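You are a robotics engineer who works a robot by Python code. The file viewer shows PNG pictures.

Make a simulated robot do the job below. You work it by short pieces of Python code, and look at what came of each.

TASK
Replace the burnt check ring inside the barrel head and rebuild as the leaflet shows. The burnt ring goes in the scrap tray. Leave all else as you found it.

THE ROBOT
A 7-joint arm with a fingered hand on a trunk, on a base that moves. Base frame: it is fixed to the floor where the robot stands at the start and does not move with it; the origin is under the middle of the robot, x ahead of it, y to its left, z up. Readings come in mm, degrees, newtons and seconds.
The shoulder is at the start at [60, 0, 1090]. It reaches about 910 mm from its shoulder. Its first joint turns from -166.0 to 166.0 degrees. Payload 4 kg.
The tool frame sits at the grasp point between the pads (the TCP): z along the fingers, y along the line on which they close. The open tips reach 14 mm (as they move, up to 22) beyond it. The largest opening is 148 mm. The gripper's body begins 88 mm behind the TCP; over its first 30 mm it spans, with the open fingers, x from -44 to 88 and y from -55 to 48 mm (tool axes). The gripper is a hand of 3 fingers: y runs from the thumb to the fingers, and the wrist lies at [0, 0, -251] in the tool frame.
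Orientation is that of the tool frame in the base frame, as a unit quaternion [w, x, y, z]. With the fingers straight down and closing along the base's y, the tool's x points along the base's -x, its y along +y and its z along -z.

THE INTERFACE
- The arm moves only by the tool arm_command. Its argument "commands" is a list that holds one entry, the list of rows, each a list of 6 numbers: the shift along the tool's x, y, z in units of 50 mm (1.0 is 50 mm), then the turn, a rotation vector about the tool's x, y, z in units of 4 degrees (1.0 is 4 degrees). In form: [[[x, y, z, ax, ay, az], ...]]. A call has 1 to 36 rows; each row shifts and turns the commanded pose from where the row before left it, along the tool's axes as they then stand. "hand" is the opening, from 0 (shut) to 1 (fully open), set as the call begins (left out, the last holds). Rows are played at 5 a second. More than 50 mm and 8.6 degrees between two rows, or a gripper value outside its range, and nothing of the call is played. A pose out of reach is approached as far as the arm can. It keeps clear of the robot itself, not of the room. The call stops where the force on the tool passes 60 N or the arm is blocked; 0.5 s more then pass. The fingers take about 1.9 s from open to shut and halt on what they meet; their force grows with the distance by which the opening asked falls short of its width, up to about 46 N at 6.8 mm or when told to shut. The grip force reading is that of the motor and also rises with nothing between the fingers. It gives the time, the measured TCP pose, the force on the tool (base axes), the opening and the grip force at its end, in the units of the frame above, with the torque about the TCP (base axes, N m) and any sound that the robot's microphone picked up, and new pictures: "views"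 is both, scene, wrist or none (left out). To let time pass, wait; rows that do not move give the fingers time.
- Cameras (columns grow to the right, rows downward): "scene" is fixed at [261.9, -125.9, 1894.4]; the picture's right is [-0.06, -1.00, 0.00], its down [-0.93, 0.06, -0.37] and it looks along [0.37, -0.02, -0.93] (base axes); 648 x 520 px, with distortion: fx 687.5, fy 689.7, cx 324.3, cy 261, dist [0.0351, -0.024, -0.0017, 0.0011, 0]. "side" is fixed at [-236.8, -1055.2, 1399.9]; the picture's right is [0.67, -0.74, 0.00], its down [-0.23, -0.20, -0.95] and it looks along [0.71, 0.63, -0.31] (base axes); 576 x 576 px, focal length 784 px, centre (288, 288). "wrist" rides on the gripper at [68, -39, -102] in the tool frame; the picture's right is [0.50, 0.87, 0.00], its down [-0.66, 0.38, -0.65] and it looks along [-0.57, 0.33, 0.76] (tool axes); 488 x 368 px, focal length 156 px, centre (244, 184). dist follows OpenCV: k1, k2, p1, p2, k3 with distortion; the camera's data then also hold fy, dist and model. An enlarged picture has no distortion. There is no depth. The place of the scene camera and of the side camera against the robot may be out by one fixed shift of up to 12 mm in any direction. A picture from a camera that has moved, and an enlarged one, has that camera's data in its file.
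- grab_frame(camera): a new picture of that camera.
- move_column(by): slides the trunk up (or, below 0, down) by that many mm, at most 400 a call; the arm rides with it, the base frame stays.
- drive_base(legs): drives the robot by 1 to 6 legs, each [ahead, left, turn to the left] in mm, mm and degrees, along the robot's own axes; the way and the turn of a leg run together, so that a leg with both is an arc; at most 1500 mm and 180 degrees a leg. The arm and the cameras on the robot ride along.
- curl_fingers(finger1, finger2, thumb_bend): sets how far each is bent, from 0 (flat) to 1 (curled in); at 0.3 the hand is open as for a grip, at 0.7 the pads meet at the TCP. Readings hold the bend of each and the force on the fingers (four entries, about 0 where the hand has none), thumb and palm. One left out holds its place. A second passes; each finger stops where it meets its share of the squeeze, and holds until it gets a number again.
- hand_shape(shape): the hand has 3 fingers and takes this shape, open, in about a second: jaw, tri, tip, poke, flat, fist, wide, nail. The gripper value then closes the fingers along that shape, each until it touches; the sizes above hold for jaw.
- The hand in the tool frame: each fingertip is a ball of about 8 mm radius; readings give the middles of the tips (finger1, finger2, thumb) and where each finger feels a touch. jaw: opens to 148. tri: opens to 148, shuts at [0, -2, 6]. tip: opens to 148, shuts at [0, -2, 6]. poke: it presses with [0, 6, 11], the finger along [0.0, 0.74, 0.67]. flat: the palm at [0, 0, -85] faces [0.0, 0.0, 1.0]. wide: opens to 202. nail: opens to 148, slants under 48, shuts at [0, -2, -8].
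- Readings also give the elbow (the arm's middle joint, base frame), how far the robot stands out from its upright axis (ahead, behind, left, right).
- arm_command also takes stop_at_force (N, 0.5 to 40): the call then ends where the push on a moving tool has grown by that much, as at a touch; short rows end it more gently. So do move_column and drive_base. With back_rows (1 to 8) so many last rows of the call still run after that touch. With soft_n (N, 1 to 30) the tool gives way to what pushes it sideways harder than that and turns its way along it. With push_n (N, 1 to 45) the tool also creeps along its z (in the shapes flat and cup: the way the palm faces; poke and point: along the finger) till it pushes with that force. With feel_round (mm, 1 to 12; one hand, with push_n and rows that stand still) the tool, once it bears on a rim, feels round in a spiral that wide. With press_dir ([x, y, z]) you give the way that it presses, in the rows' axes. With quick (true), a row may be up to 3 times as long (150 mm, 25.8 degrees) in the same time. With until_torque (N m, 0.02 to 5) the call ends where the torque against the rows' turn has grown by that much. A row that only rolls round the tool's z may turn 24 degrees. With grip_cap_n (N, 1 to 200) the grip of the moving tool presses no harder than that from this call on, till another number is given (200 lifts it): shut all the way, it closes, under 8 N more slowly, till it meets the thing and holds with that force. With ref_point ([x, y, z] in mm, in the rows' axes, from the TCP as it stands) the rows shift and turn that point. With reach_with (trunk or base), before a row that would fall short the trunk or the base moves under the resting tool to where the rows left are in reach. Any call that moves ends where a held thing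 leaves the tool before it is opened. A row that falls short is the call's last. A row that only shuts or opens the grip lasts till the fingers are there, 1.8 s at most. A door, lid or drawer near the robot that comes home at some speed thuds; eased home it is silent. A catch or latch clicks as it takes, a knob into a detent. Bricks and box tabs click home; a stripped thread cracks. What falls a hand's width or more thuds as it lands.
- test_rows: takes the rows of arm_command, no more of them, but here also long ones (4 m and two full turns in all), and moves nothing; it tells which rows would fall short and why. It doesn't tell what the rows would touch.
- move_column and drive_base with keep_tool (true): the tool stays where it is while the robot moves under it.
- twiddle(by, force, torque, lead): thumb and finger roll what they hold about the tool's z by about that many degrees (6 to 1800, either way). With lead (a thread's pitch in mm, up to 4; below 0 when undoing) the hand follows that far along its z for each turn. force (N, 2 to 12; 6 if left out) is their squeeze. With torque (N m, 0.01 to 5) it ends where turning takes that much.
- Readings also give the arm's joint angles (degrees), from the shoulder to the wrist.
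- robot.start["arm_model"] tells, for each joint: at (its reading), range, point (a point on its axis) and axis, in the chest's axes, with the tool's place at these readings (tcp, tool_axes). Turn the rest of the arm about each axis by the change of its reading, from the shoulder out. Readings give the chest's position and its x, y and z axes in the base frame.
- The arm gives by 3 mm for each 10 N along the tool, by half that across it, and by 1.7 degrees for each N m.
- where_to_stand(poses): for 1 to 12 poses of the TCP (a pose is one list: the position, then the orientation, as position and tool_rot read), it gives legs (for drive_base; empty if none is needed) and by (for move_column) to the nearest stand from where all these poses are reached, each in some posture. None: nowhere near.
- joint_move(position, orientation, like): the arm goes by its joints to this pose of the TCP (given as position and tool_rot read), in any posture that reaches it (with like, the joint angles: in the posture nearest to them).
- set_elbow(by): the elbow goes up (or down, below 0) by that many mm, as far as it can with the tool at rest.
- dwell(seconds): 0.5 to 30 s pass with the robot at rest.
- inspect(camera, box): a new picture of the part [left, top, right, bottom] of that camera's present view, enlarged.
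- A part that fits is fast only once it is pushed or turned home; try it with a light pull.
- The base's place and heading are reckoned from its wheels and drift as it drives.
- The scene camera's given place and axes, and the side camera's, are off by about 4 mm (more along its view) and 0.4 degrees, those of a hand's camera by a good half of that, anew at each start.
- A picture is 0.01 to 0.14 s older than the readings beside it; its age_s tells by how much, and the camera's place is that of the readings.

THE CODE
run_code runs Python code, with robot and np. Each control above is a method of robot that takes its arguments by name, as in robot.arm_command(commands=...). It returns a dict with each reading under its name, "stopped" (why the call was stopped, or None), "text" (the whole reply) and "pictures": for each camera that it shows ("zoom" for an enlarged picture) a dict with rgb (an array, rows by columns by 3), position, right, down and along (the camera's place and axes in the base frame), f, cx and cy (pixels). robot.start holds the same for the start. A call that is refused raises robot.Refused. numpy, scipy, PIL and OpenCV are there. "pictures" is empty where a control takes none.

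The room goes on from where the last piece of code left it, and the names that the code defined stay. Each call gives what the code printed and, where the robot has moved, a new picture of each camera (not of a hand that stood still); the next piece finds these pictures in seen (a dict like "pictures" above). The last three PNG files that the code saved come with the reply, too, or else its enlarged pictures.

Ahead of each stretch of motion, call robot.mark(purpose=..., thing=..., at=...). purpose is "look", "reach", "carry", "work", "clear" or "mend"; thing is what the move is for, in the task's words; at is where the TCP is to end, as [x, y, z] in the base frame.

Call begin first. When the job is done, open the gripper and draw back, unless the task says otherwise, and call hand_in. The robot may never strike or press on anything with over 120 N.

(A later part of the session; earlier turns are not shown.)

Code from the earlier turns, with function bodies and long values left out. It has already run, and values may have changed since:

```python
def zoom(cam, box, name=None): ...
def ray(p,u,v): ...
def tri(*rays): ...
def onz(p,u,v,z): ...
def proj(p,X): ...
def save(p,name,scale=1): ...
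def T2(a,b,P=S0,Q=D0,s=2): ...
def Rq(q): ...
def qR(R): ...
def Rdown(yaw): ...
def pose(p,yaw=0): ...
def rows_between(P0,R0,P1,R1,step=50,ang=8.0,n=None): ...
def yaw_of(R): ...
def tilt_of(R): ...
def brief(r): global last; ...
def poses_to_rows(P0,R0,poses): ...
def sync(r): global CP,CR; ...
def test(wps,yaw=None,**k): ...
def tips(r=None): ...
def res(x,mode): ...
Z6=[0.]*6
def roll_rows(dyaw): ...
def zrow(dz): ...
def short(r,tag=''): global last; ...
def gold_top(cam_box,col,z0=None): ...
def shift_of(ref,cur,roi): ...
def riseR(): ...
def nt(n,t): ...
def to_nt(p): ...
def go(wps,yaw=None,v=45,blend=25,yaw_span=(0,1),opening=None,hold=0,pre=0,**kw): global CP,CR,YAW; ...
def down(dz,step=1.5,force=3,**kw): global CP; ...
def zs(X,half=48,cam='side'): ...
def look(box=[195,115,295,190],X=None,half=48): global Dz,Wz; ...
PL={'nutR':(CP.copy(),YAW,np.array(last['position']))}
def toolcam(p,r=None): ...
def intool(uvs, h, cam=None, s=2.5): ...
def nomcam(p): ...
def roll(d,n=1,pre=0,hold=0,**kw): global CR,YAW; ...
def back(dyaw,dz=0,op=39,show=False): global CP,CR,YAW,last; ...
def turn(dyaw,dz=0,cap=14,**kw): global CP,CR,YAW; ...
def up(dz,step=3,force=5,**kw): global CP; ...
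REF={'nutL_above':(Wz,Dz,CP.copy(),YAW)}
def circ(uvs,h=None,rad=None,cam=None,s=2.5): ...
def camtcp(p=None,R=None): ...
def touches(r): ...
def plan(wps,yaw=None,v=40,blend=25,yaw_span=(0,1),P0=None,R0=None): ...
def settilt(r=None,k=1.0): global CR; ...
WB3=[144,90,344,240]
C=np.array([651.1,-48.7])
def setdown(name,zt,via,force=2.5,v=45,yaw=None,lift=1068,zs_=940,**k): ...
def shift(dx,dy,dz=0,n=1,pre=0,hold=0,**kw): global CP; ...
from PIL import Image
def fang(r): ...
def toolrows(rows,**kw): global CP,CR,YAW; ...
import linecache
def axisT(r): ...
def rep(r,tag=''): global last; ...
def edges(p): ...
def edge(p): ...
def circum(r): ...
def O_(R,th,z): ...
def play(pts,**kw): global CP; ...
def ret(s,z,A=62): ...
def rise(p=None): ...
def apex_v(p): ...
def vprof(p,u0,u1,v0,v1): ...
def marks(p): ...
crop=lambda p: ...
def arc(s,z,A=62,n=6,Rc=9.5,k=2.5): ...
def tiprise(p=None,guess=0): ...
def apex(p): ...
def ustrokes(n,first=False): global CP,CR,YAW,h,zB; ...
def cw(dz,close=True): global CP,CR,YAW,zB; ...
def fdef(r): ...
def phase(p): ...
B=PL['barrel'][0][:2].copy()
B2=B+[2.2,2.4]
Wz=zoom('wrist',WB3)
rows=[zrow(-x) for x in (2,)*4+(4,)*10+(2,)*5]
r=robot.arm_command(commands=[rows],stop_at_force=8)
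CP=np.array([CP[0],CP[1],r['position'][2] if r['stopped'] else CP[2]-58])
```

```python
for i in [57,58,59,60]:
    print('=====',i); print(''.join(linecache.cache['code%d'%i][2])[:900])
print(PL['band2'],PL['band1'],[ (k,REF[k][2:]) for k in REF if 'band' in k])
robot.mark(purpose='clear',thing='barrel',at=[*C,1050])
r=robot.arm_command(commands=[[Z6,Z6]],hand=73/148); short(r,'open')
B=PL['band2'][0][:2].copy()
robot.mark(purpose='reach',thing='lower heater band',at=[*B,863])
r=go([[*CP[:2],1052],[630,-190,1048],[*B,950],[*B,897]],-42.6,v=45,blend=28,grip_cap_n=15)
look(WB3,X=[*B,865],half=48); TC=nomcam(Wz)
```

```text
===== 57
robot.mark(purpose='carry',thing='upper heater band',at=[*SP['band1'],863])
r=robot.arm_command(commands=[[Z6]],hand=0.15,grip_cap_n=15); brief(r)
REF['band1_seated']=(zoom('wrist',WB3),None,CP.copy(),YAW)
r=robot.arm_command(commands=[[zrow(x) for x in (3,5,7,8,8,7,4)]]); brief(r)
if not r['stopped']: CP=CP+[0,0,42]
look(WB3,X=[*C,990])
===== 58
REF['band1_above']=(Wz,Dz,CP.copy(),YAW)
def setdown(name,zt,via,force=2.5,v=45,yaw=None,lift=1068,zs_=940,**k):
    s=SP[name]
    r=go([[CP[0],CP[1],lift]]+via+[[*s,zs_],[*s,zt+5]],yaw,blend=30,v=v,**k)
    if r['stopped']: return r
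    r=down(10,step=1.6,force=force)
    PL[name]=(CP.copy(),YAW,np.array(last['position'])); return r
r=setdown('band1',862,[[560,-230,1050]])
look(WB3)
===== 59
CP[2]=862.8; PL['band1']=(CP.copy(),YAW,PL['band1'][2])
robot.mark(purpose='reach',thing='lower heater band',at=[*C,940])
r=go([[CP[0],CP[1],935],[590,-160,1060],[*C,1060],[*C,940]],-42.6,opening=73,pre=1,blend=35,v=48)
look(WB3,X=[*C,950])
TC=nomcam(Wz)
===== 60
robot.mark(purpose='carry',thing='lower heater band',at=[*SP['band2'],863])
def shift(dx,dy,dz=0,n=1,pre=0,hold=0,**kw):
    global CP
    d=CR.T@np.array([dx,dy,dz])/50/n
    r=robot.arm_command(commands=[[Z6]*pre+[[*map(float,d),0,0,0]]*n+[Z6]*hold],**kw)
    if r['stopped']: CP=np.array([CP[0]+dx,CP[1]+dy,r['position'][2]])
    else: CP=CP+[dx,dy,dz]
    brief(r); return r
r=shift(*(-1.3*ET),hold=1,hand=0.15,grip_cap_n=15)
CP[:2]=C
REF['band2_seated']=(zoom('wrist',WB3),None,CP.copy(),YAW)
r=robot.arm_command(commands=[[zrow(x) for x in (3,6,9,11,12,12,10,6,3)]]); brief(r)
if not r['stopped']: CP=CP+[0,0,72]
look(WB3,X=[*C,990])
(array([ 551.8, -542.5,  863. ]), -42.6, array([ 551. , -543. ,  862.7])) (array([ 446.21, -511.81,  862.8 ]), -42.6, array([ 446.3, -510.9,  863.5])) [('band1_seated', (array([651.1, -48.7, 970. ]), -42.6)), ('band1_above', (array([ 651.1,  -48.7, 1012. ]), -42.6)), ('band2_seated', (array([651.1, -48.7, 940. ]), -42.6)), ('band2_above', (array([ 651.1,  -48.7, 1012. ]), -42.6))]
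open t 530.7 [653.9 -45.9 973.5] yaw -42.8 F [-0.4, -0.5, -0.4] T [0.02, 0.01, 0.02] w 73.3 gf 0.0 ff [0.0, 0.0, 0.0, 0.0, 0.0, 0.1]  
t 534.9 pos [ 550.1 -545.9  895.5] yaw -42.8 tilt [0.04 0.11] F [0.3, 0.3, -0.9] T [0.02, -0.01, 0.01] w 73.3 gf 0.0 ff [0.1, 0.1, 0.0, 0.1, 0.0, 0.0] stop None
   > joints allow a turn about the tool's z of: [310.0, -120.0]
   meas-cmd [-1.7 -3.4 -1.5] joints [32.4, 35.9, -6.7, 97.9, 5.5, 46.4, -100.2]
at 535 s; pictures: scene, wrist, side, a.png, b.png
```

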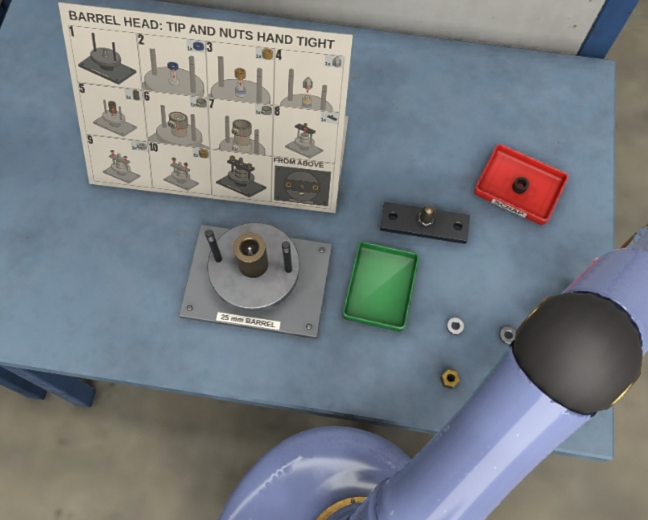

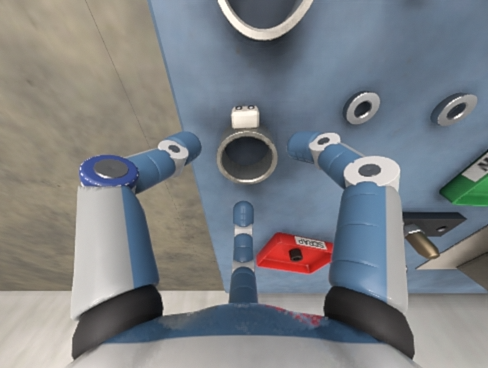

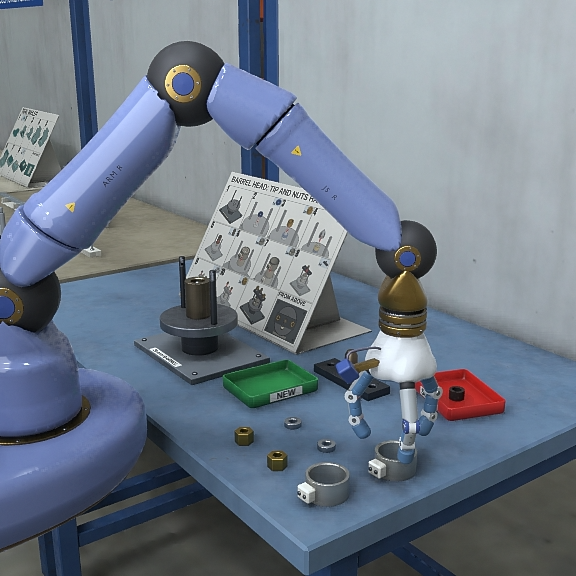

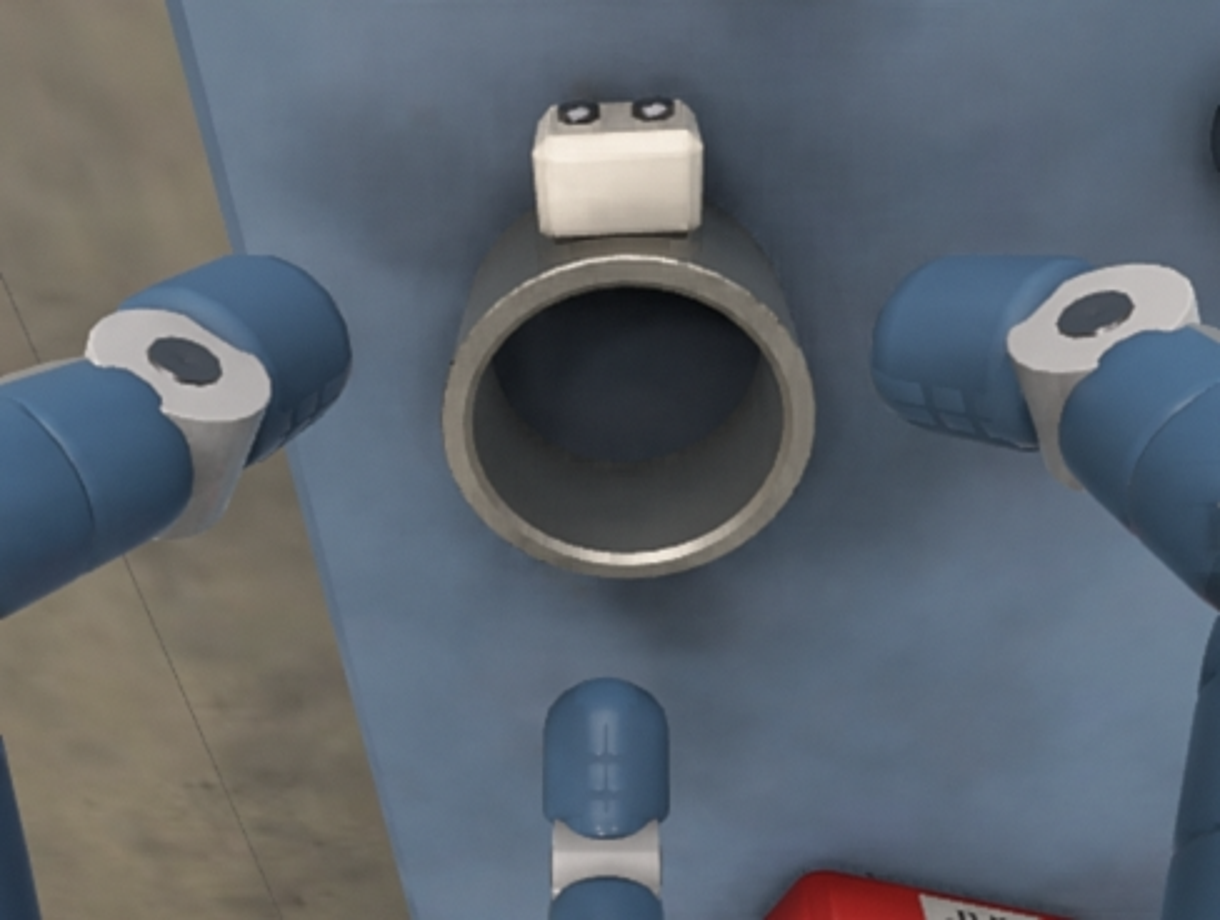

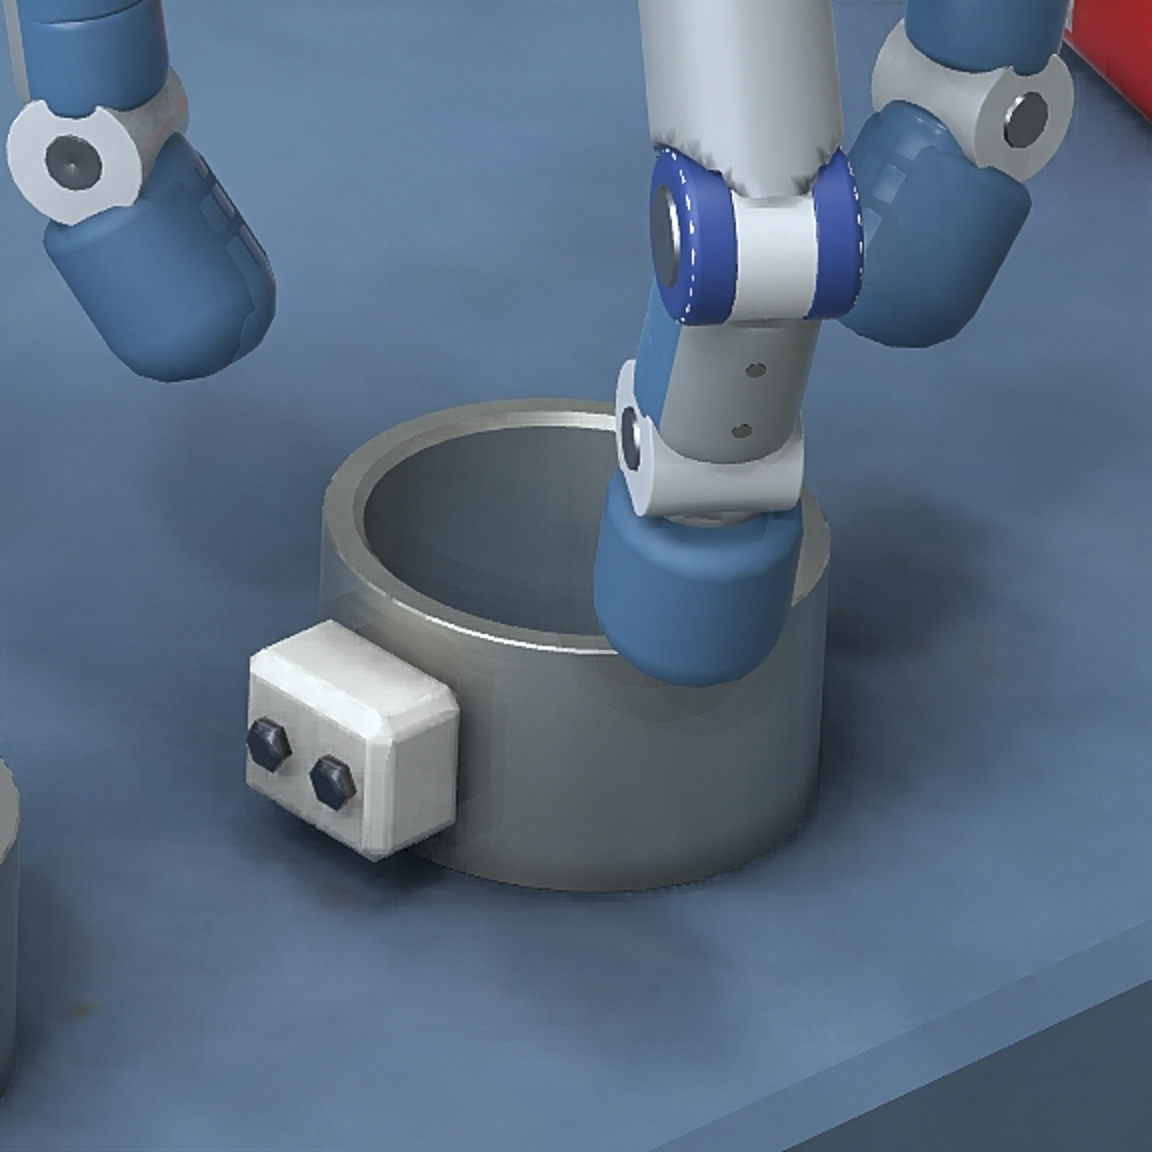

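```python
CP=CP+[-0.9,-3.0,0]
o,h_=circ([(443,425),(625,254),(816,410),(630,578),(500,535),(770,521),(510,292),(745,287)],h=-25.0)
assert np.linalg.norm(o)<7
B2=CP[:2]+o
robot.mark(purpose='reach',thing='lower heater band',at=[*B2,863.5])
r=go([[*B2,880],[*B2,863.8]],v=15,blend=6,opening=70)
r=robot.arm_command(commands=[[Z6]*3],hand=0.15,grip_cap_n=15); short(r,'grip'); print(r['fingertips'],circum(r))
robot.mark(purpose='carry',thing='lower heater band',at=[*C,940])
r=go([[*B2,950],[610,-230,1058],[*C,1068],[*C,1012]],v=42,blend=30)
look(WB3,X=[*C,990]); TC=nomcam(Wz)
Image.fromarray(np.hstack([REF['band2_above'][1]['rgb'],Dz['rgb']])).resize((1728,864)).save('b.png')
save(REF['band2_above'][0],'c.png',2.5)
```

```text
tool xy [-0.73  3.85] rad 29.01 base offset [3.14 2.34] rms 0.12
t 536.1 pos [ 557.1 -543.6  865.3] yaw -42.8 tilt [ 0.11 -0.04] F [0.6, -1.0, -0.5] T [0.05, -0.02, 0.02] w 69.5 gf 0.0 ff [0.1, 0.0, 0.0, 0.0, 0.0, 0.1] stop None
   > joints allow a turn about the tool's z of: [310.0, -120.0]
   meas-cmd [ 3.06 -0.44  1.5 ] joints [32.2, 39.5, -6.1, 98.1, 5.7, 42.7, -99.7]
grip t 537.4 [ 556.9 -543.6  865. ] yaw -42.9 F [-0.9, 0.1, -0.4] T [0.02, -0.01, -0.02] w 48.8 gf 15.1 ff [14.4, 13.3, 0.1, 0.0, 14.5, 0.0]  
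[[29.5, 17.2, 6.3], [-26.9, 15.7, 6.4], [0.5, -33.1, 6.0]] (array([ 1.7, -0.3]), 32.8)
t 541.9 pos [ 652.9  -48.  1011.4] yaw -42.9 tilt [ 0.06 -0.15] F [-0.5, 0.1, -0.5] T [-0.04, 0.0, -0.06] w 49.0 gf 14.9 ff [14.2, 13.5, 0.0, 0.0, 16.1, 0.0] stop None
   > touch: [[24.3, 12.5, 6.4], [-23.2, 13.1, 6.0], [-0.6, -27.4, 5.5]]
   > joints allow a turn about the tool's z of: [210.0, -190.0]
   meas-cmd [ 1.8  0.7 -0.6] joints [-18.1, 19.7, 13.3, 101.5, -5.2, 59.4, -25.3]
at 542 s; pictures: scene, wrist, side, a.png, b.png, c.png
```

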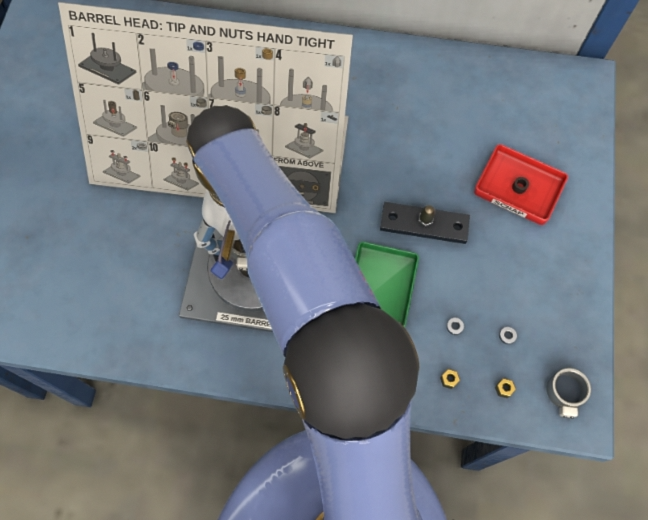

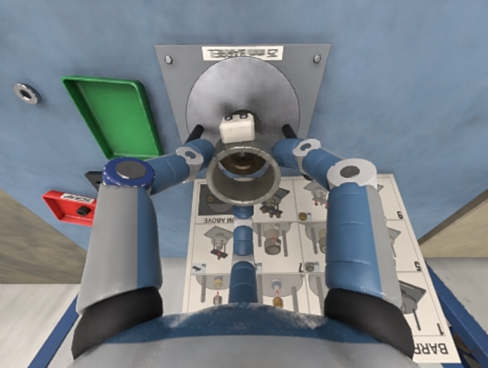

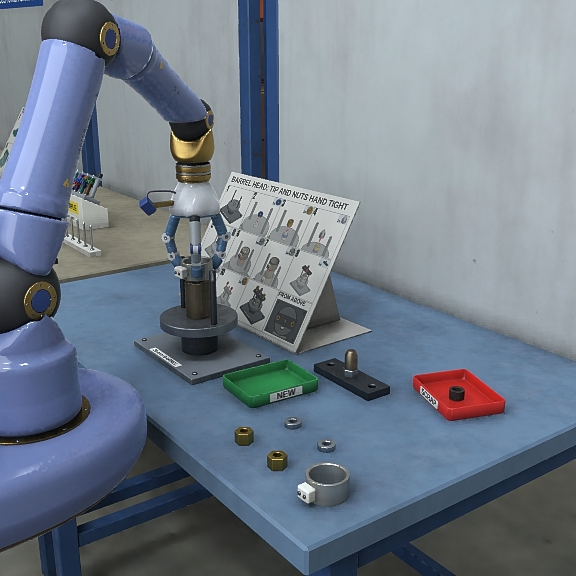

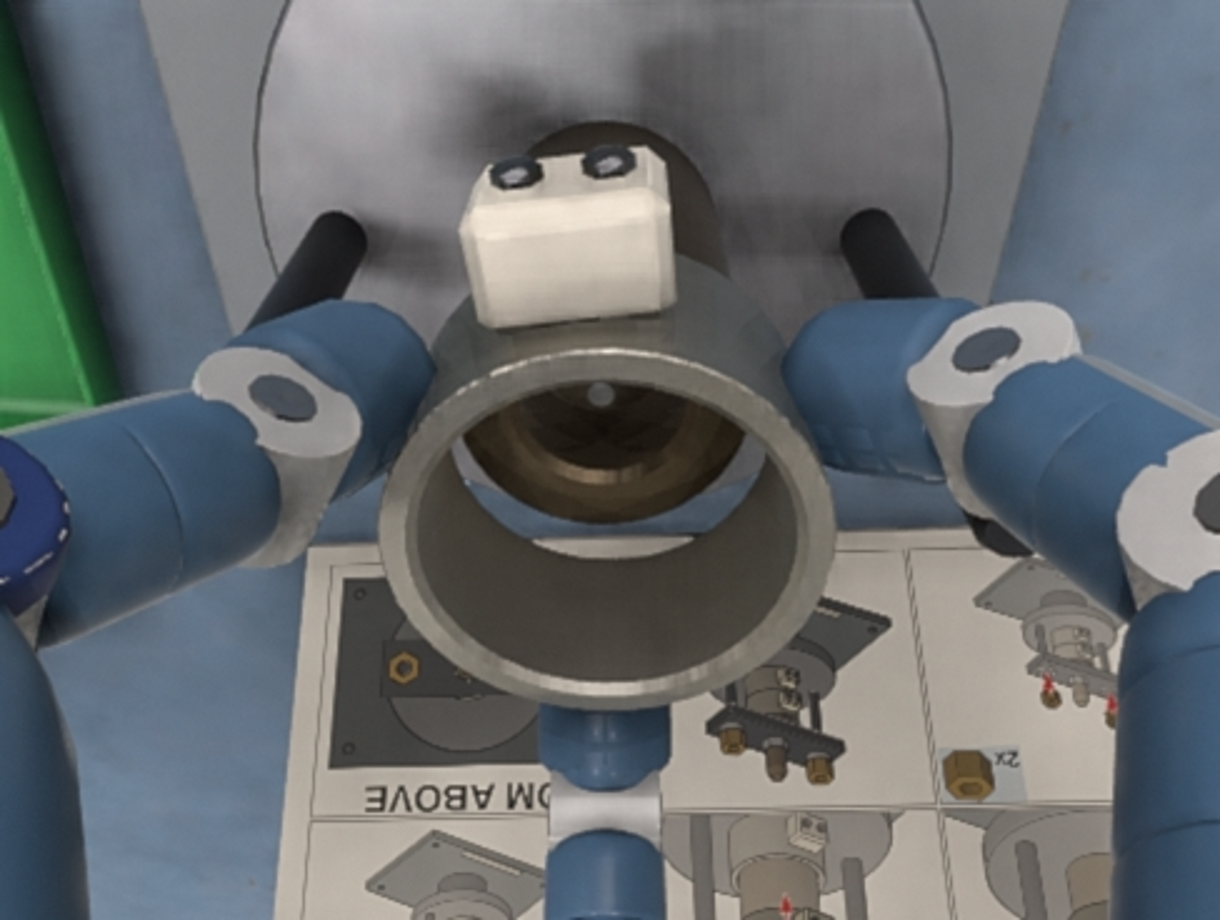

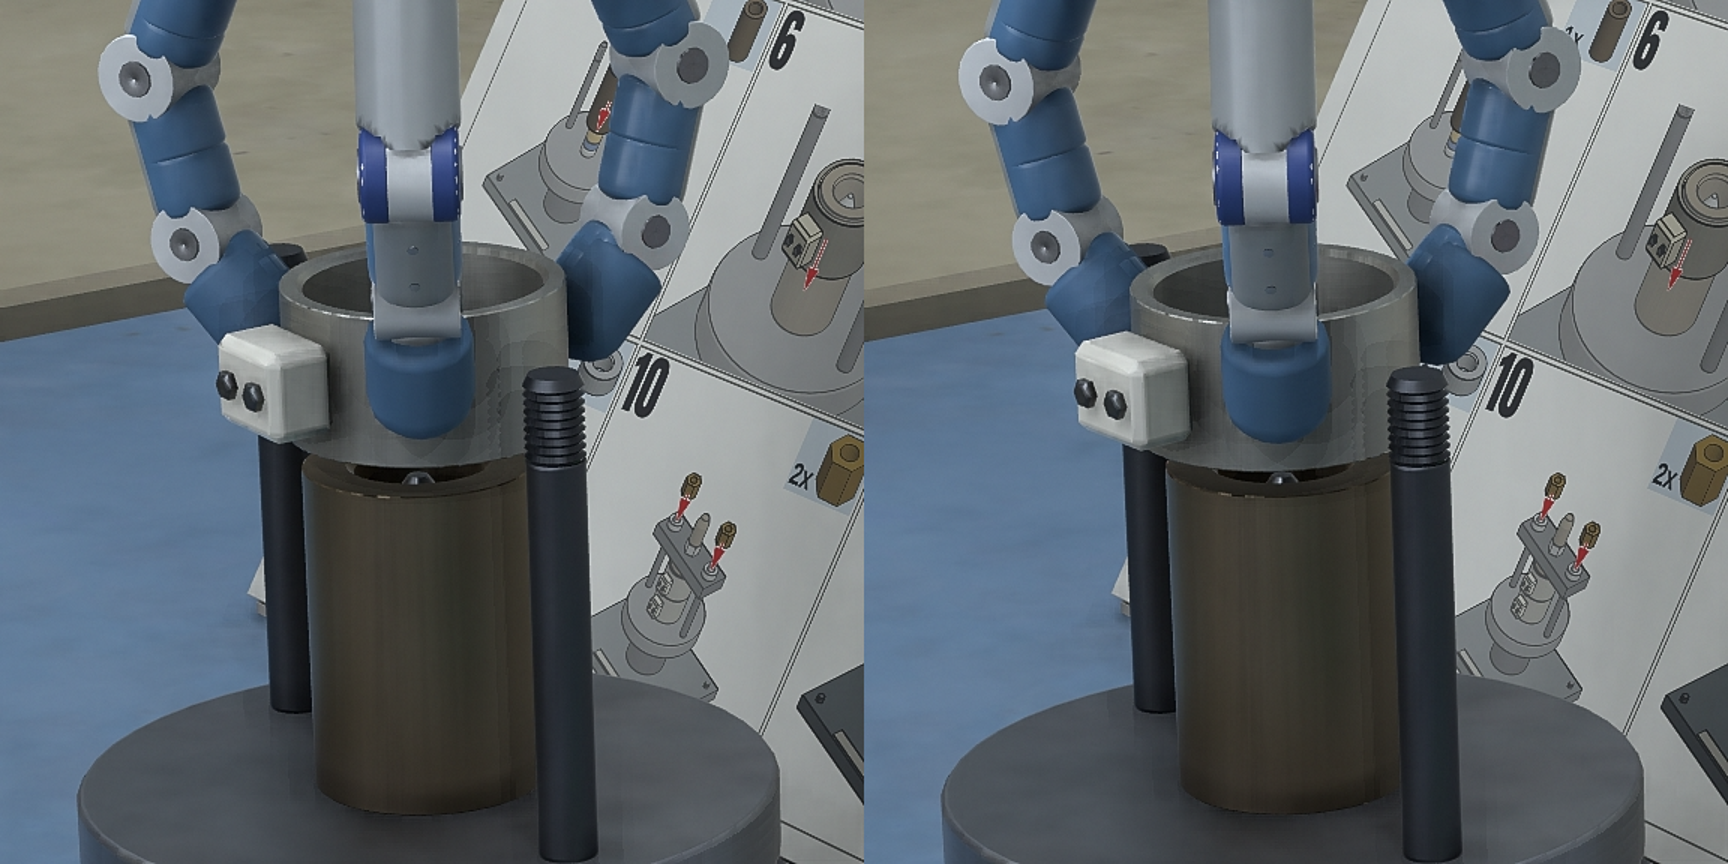

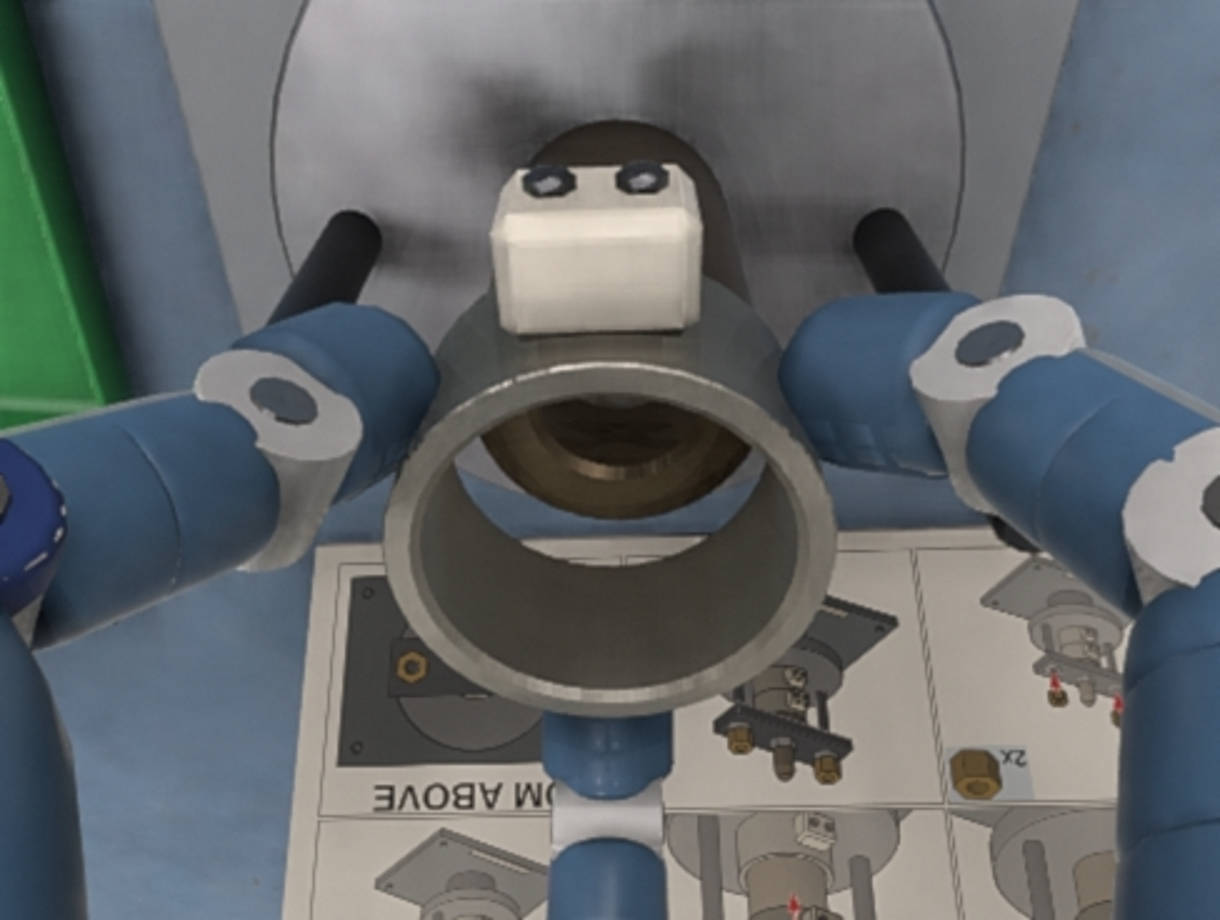

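```python
r=go([CP+[0.2,-0.7,-3]],-47.6,v=2)
rows=[zrow(-x) for x in (2,)*4+(4.5,)*12+(2,)*5]
r=robot.arm_command(commands=[rows],stop_at_force=4); brief(r)
CP=np.array([CP[0],CP[1],r['position'][2] if r['stopped'] else CP[2]-72])
look(WB3,X=[*C,950]); TC=nomcam(Wz)
```

```text
t 542.7 pos [ 652.7  -49.  1010. ] yaw -47.6 tilt [ 0.1  -0.05] F [0.2, -0.2, -0.5] T [-0.04, 0.02, -0.02] w 49.0 gf 14.5 ff [14.2, 13.5, 0.0, 0.1, 16.1, 0.0] stop None
   > touch: [[24.0, 13.4, 6.4], [-22.9, 13.3, 5.5], [-1.3, -27.5, 5.9]]
   > joints allow a turn about the tool's z of: [250.0, -200.0]
   meas-cmd [1.4 0.4 1. ] joints [-18.7, 19.8, 12.4, 101.9, -4.9, 58.8, -20.8]
t 547.7 pos [653.4 -48.4 940.2] yaw -47.6 tilt [ 0.1  -0.05] F [0.1, 1.1, 1.1] T [-0.01, 0.04, 0.05] w 49.0 gf 14.7 ff [14.1, 13.0, 0.0, 0.0, 16.0, 0.0] stop stopped in row 21: the force on the tool changed by as much as was asked; the commanded pose now lies on the row's line, as far along as the tool got
   > touch: [[24.5, 12.9, 5.9], [-23.5, 13.0, 6.1], [-0.9, -28.5, 5.8]]
   > joints allow a turn about the tool's z of: [250.0, -200.0]
   > stopped in row 21: the force on the tool changed by as much as was asked; the commanded pose now lies on the row's line, as far along as the tool got
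at 548 s; pictures: scene, wrist, side, a.png, b.png
```

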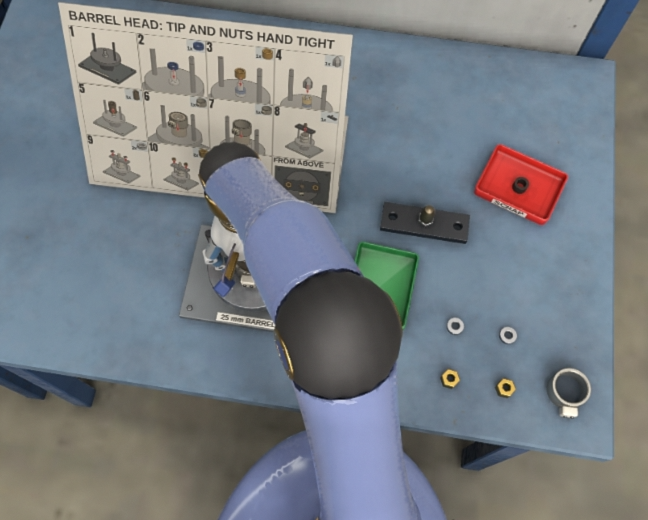

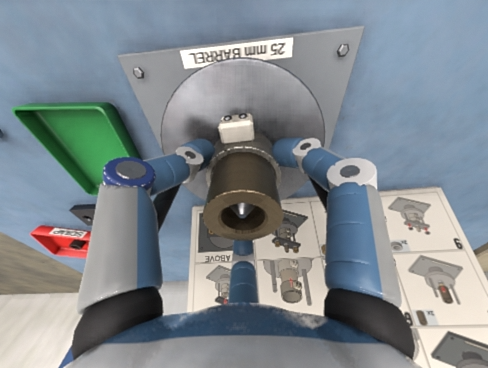

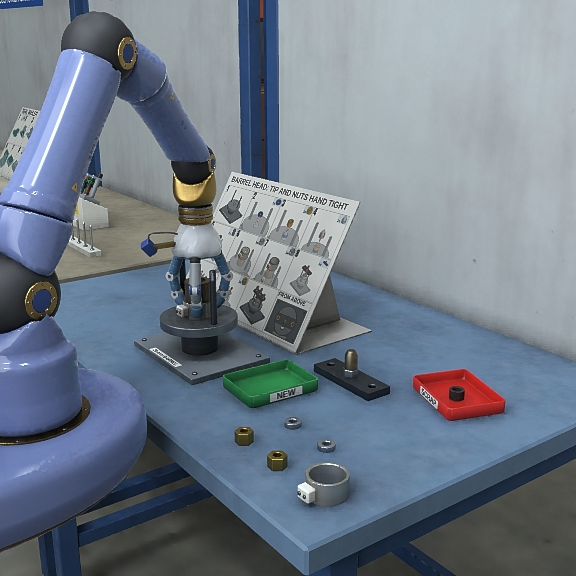

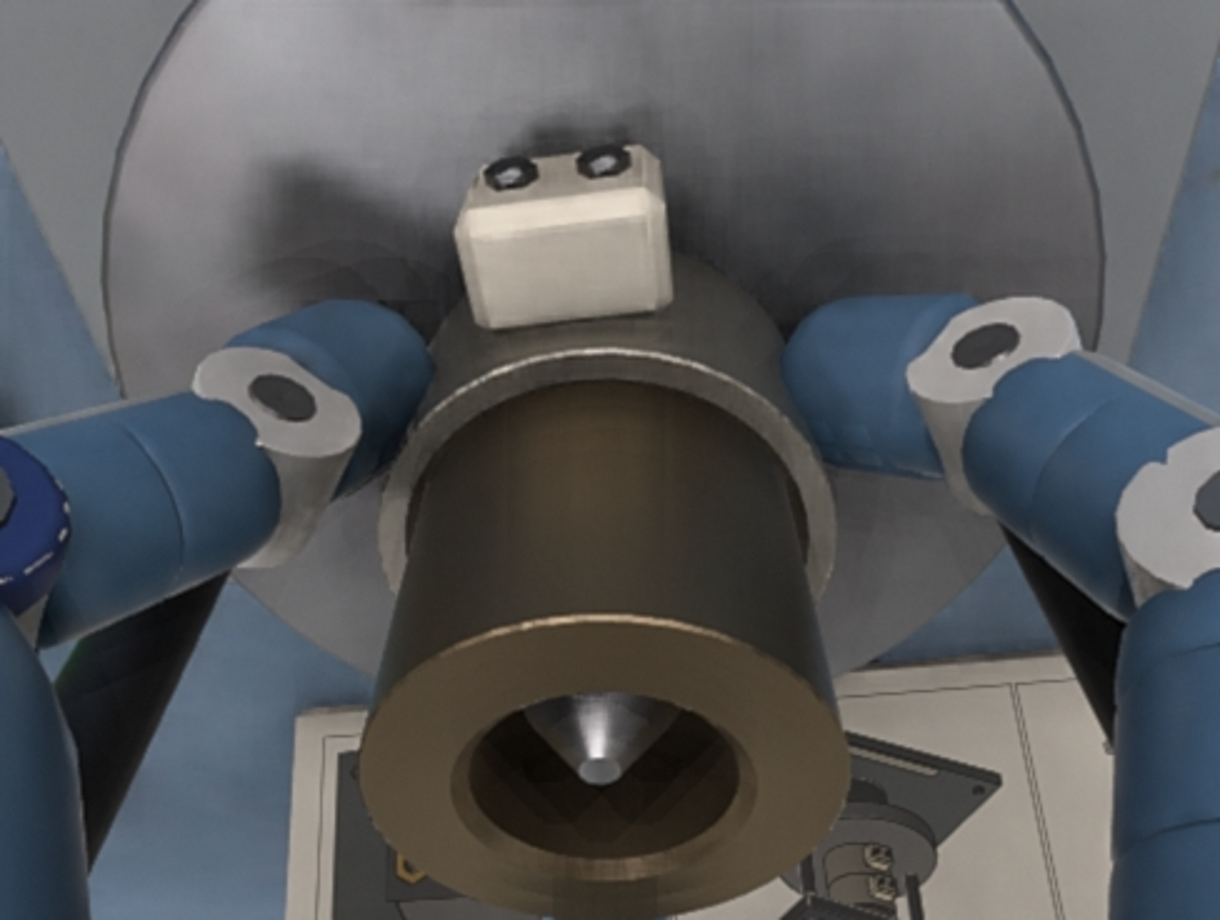

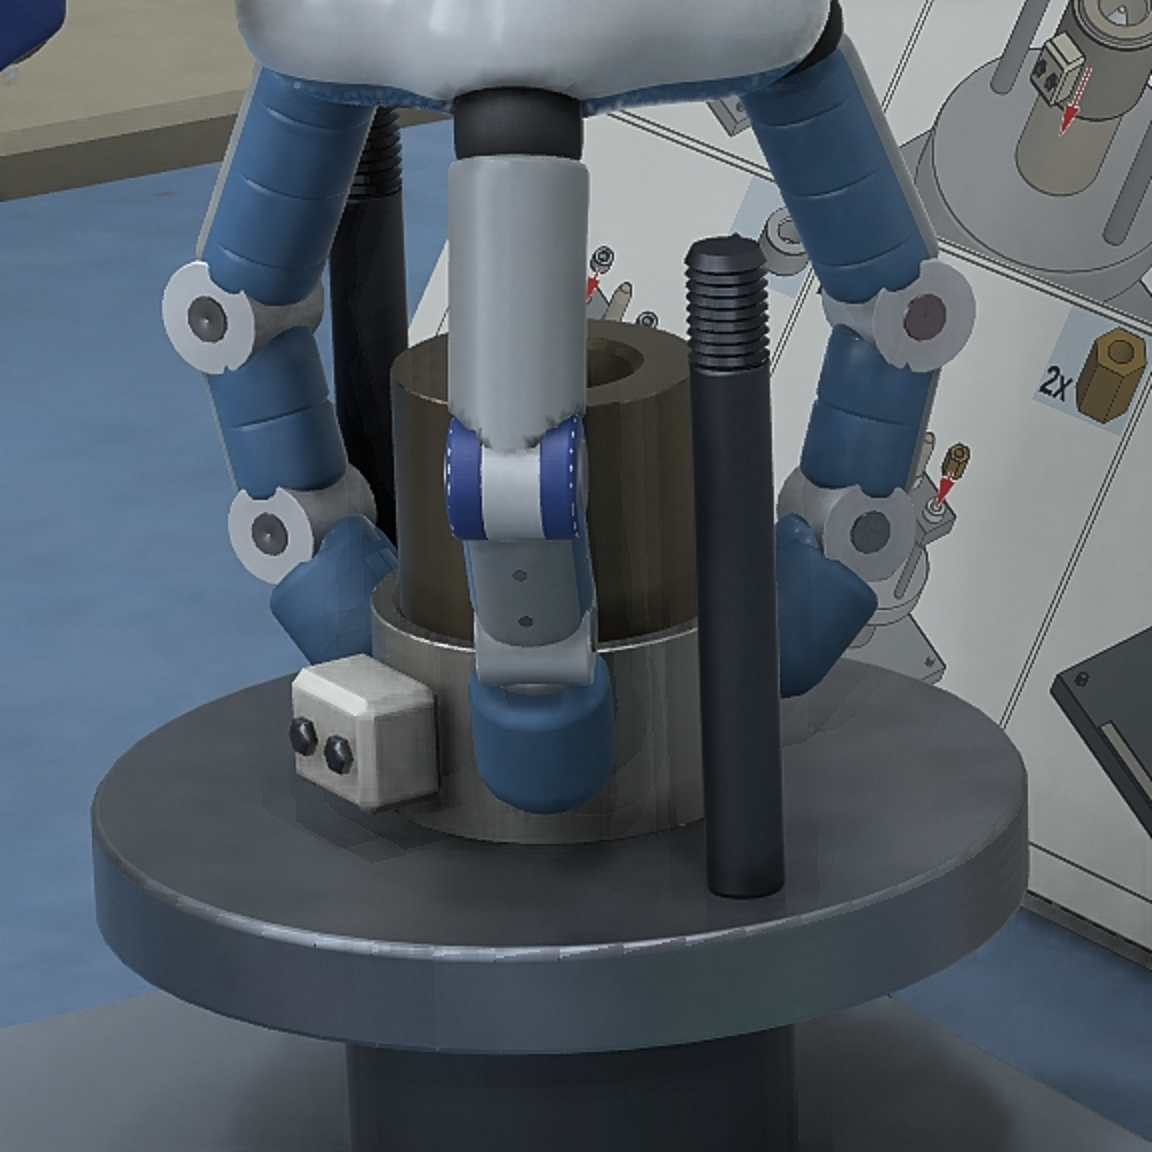

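```python
robot.mark(purpose='clear',thing='lower heater band',at=[*C,1050])
r=robot.arm_command(commands=[[Z6,Z6]],hand=72/148); short(r,'open')
CP=CP+[1.2,0.3,0]
B=PL['band1'][0][:2].copy()
robot.mark(purpose='reach',thing='upper heater band',at=[*B,863])
r=go([[*CP[:2],1052],[600,-180,1048],[*B,950],[*B,897]],-42.6,v=45,blend=28)
look(WB3,X=[*B,865],half=48); TC=nomcam(Wz)
```

```text
open t 549.2 [653.2 -48.4 940. ] yaw -47.6 F [0.4, 0.6, -0.3] T [-0.01, -0.03, 0.0] w 71.3 gf 0.1 ff [0.0, 0.0, 0.0, 0.0, 0.0, 0.0]  
t 553.5 pos [ 445.7 -511.   892.5] yaw -42.7 tilt [0.3  0.13] F [0.5, -0.9, -0.1] T [-0.03, 0.0, 0.03] w 71.4 gf 0.1 ff [0.0, 0.1, 0.0, 0.0, 0.0, 0.0] stop None
   > joints allow a turn about the tool's z of: [330.0, -120.0]
   meas-cmd [-0.51  0.81 -4.5 ] joints [34.6, 25.0, -13.1, 119.1, 9.7, 36.8, -113.2]
at 554 s; pictures: scene, wrist, side, a.png, b.png
```

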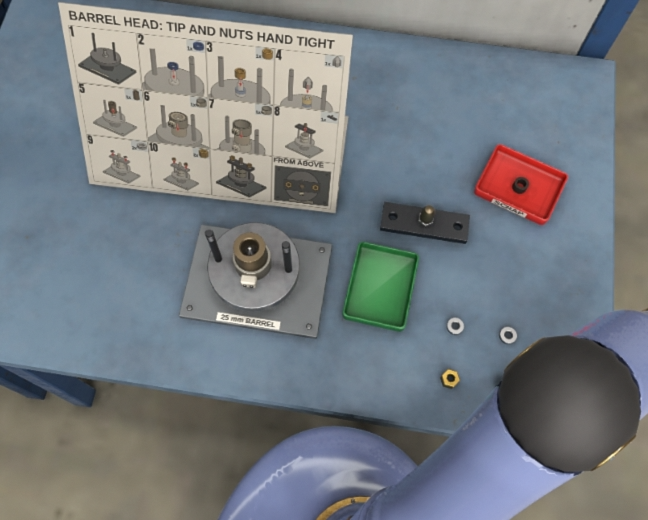

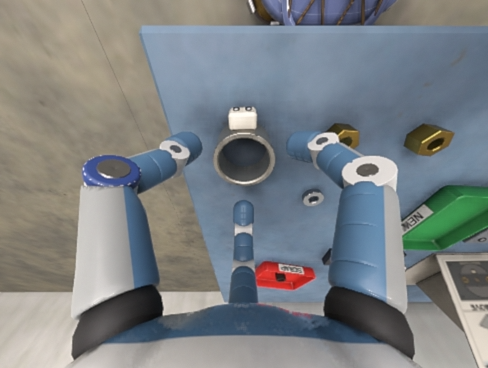

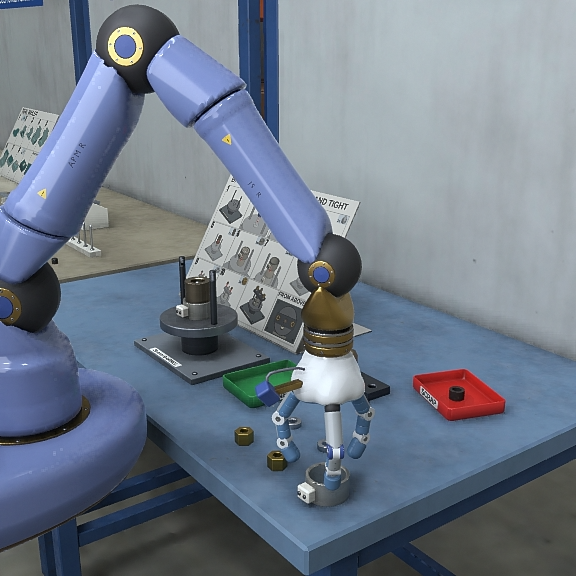

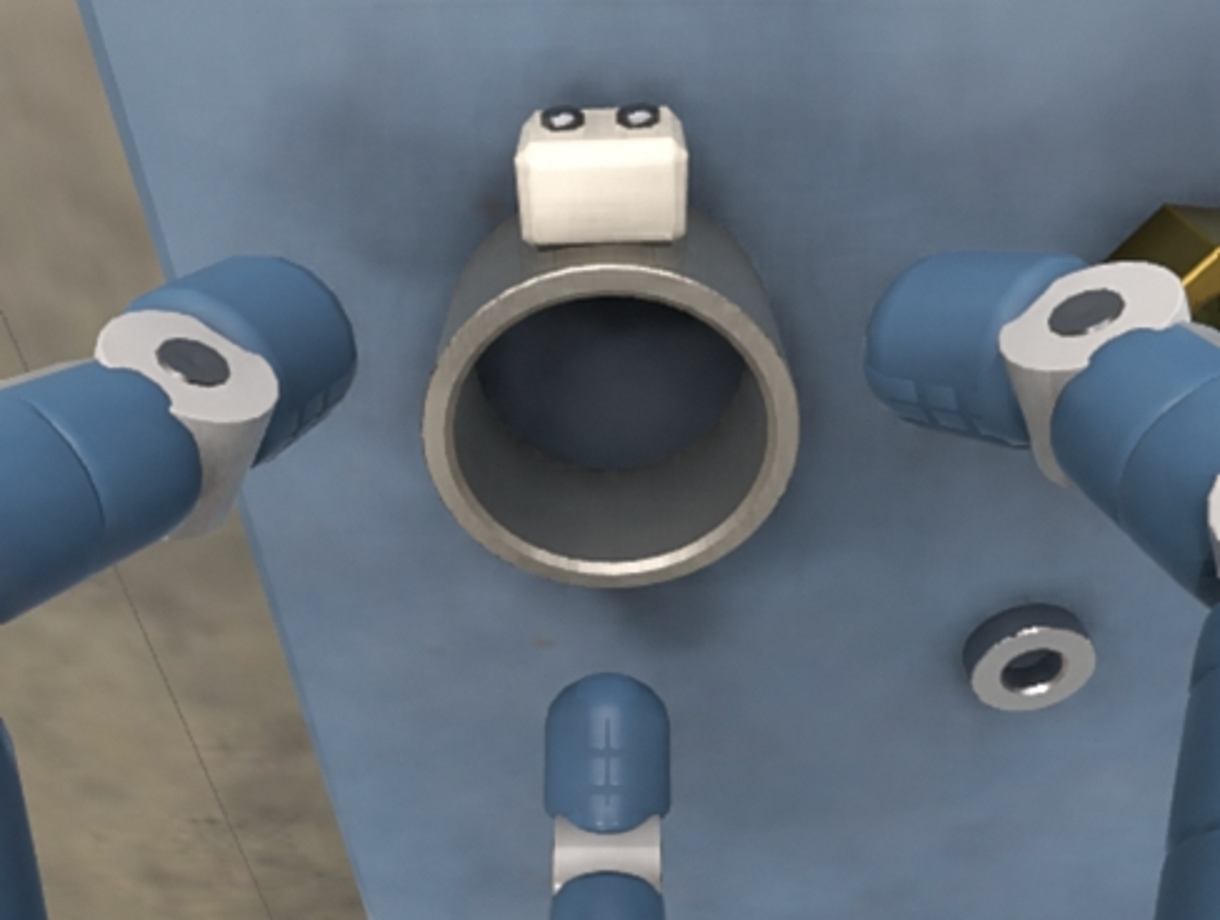

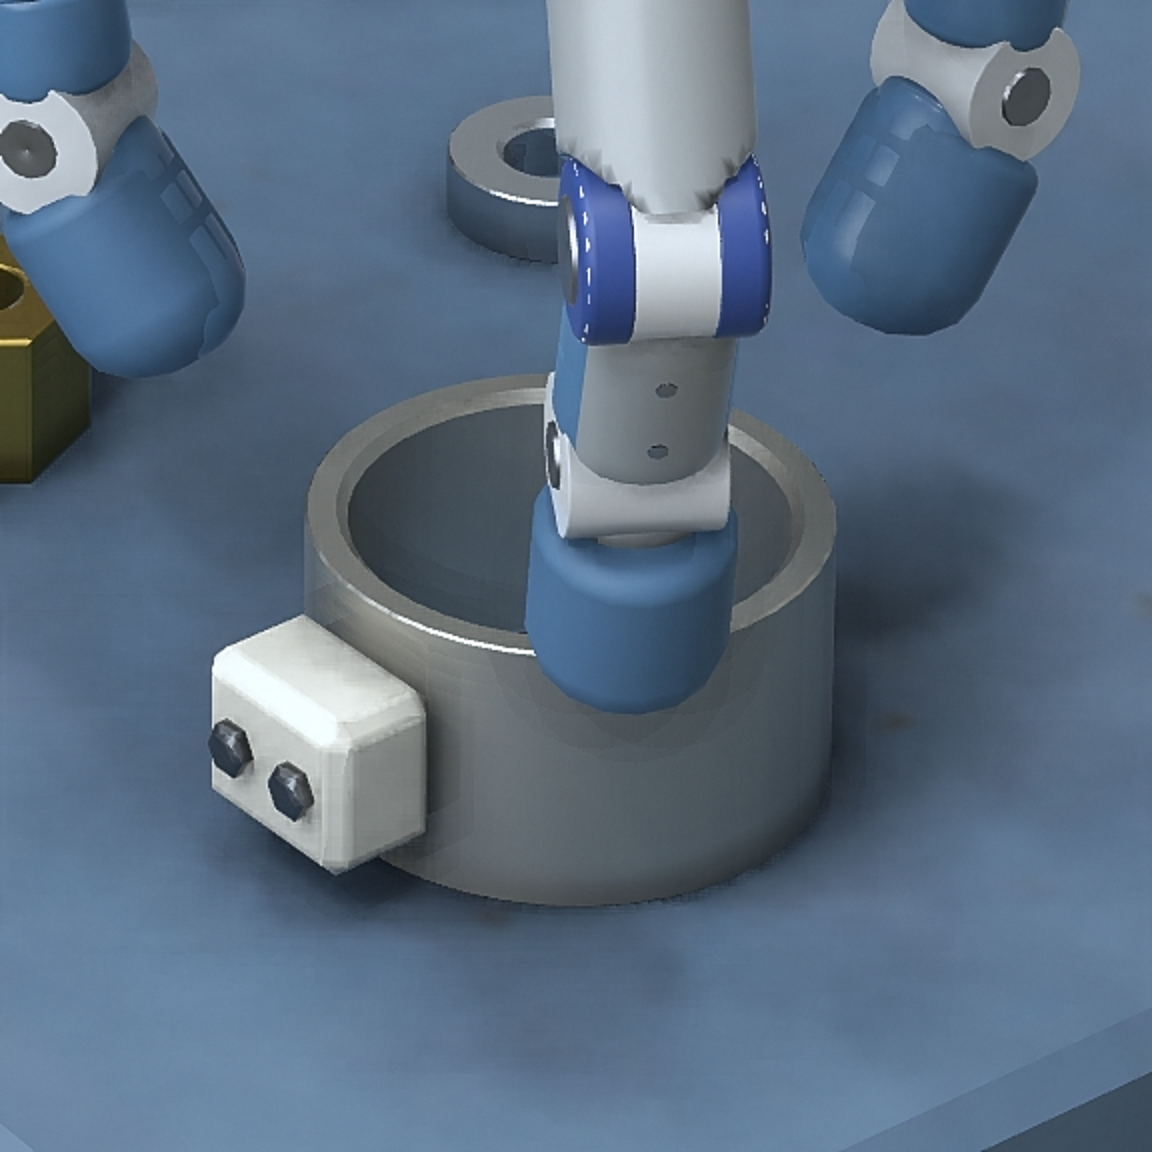

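```python
CP=CP+[0,0,-2.5]
o,h_=circ([(422,430),(608,263),(800,425),(612,589),(480,543),(750,537),(490,303),(730,300)],rad=29.0)
assert np.linalg.norm(o)<5
B2=CP[:2]+o*0.7
robot.mark(purpose='reach',thing='upper heater band',at=[*B2,864])
r=go([[*B2,880],[*B2,864.5]],v=15,blend=6,opening=69)
r=robot.arm_command(commands=[[Z6]*3],hand=0.15,grip_cap_n=15); short(r,'grip'); print(r['fingertips'],circum(r))
robot.mark(purpose='carry',thing='upper heater band',at=[*C,970])
r=go([[*B2,950],[580,-220,1058],[*C,1068],[*C,1012]],v=42,blend=30)
look(WB3,X=[*C,990]); TC=nomcam(Wz)
Image.fromarray(np.hstack([REF['band1_above'][1]['rgb'],Dz['rgb']])).resize((1728,864)).save('b.png')
```

```text
tool xy [-2.42  1.66] h -22.53 base offset [ 2.9  -0.41] rms 0.13
t 554.6 pos [ 448.1 -511.5  863.8] yaw -42.6 tilt [0.4  0.09] F [0.2, -0.2, 0.0] T [-0.01, 0.04, 0.02] w 67.4 gf 0.2 ff [0.0, 0.0, 0.1, 0.0, 0.0, 0.0] stop None
   > joints allow a turn about the tool's z of: [330.0, -120.0]
   meas-cmd [-0.14  0.59 -0.7 ] joints [35.6, 29.0, -11.6, 119.5, 11.1, 32.4, -114.0]
grip t 555.9 [ 447.2 -510.9  864.6] yaw -42.6 F [0.0, -0.5, 0.4] T [-0.02, -0.04, -0.01] w 48.8 gf 14.6 ff [14.5, 13.4, 0.0, 0.0, 14.3, 0.1]  
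[[27.3, 16.1, 5.7], [-29.1, 16.3, 5.8], [-0.4, -32.3, 6.1]] (array([-1. ,  0.1]), 32.5)
t 560.4 pos [ 651.2  -47.4 1013.9] yaw -42.6 tilt [0.26 0.02] F [0.3, 0.0, -0.7] T [-0.01, 0.0, 0.04] w 49.6 gf 15.1 ff [13.9, 13.3, 0.0, 0.0, 13.8, 0.0] stop None
   > touch: [[24.0, 13.1, 6.2], [-25.4, 15.0, 4.9], [-1.6, -27.1, 6.1]]
   > joints allow a turn about the tool's z of: [210.0, -190.0]
   meas-cmd [0.1 1.3 1.9] joints [-15.6, 19.3, 16.2, 102.1, -6.2, 59.2, -24.7]
at 560 s; pictures: scene, wrist, side, a.png, b.png
```

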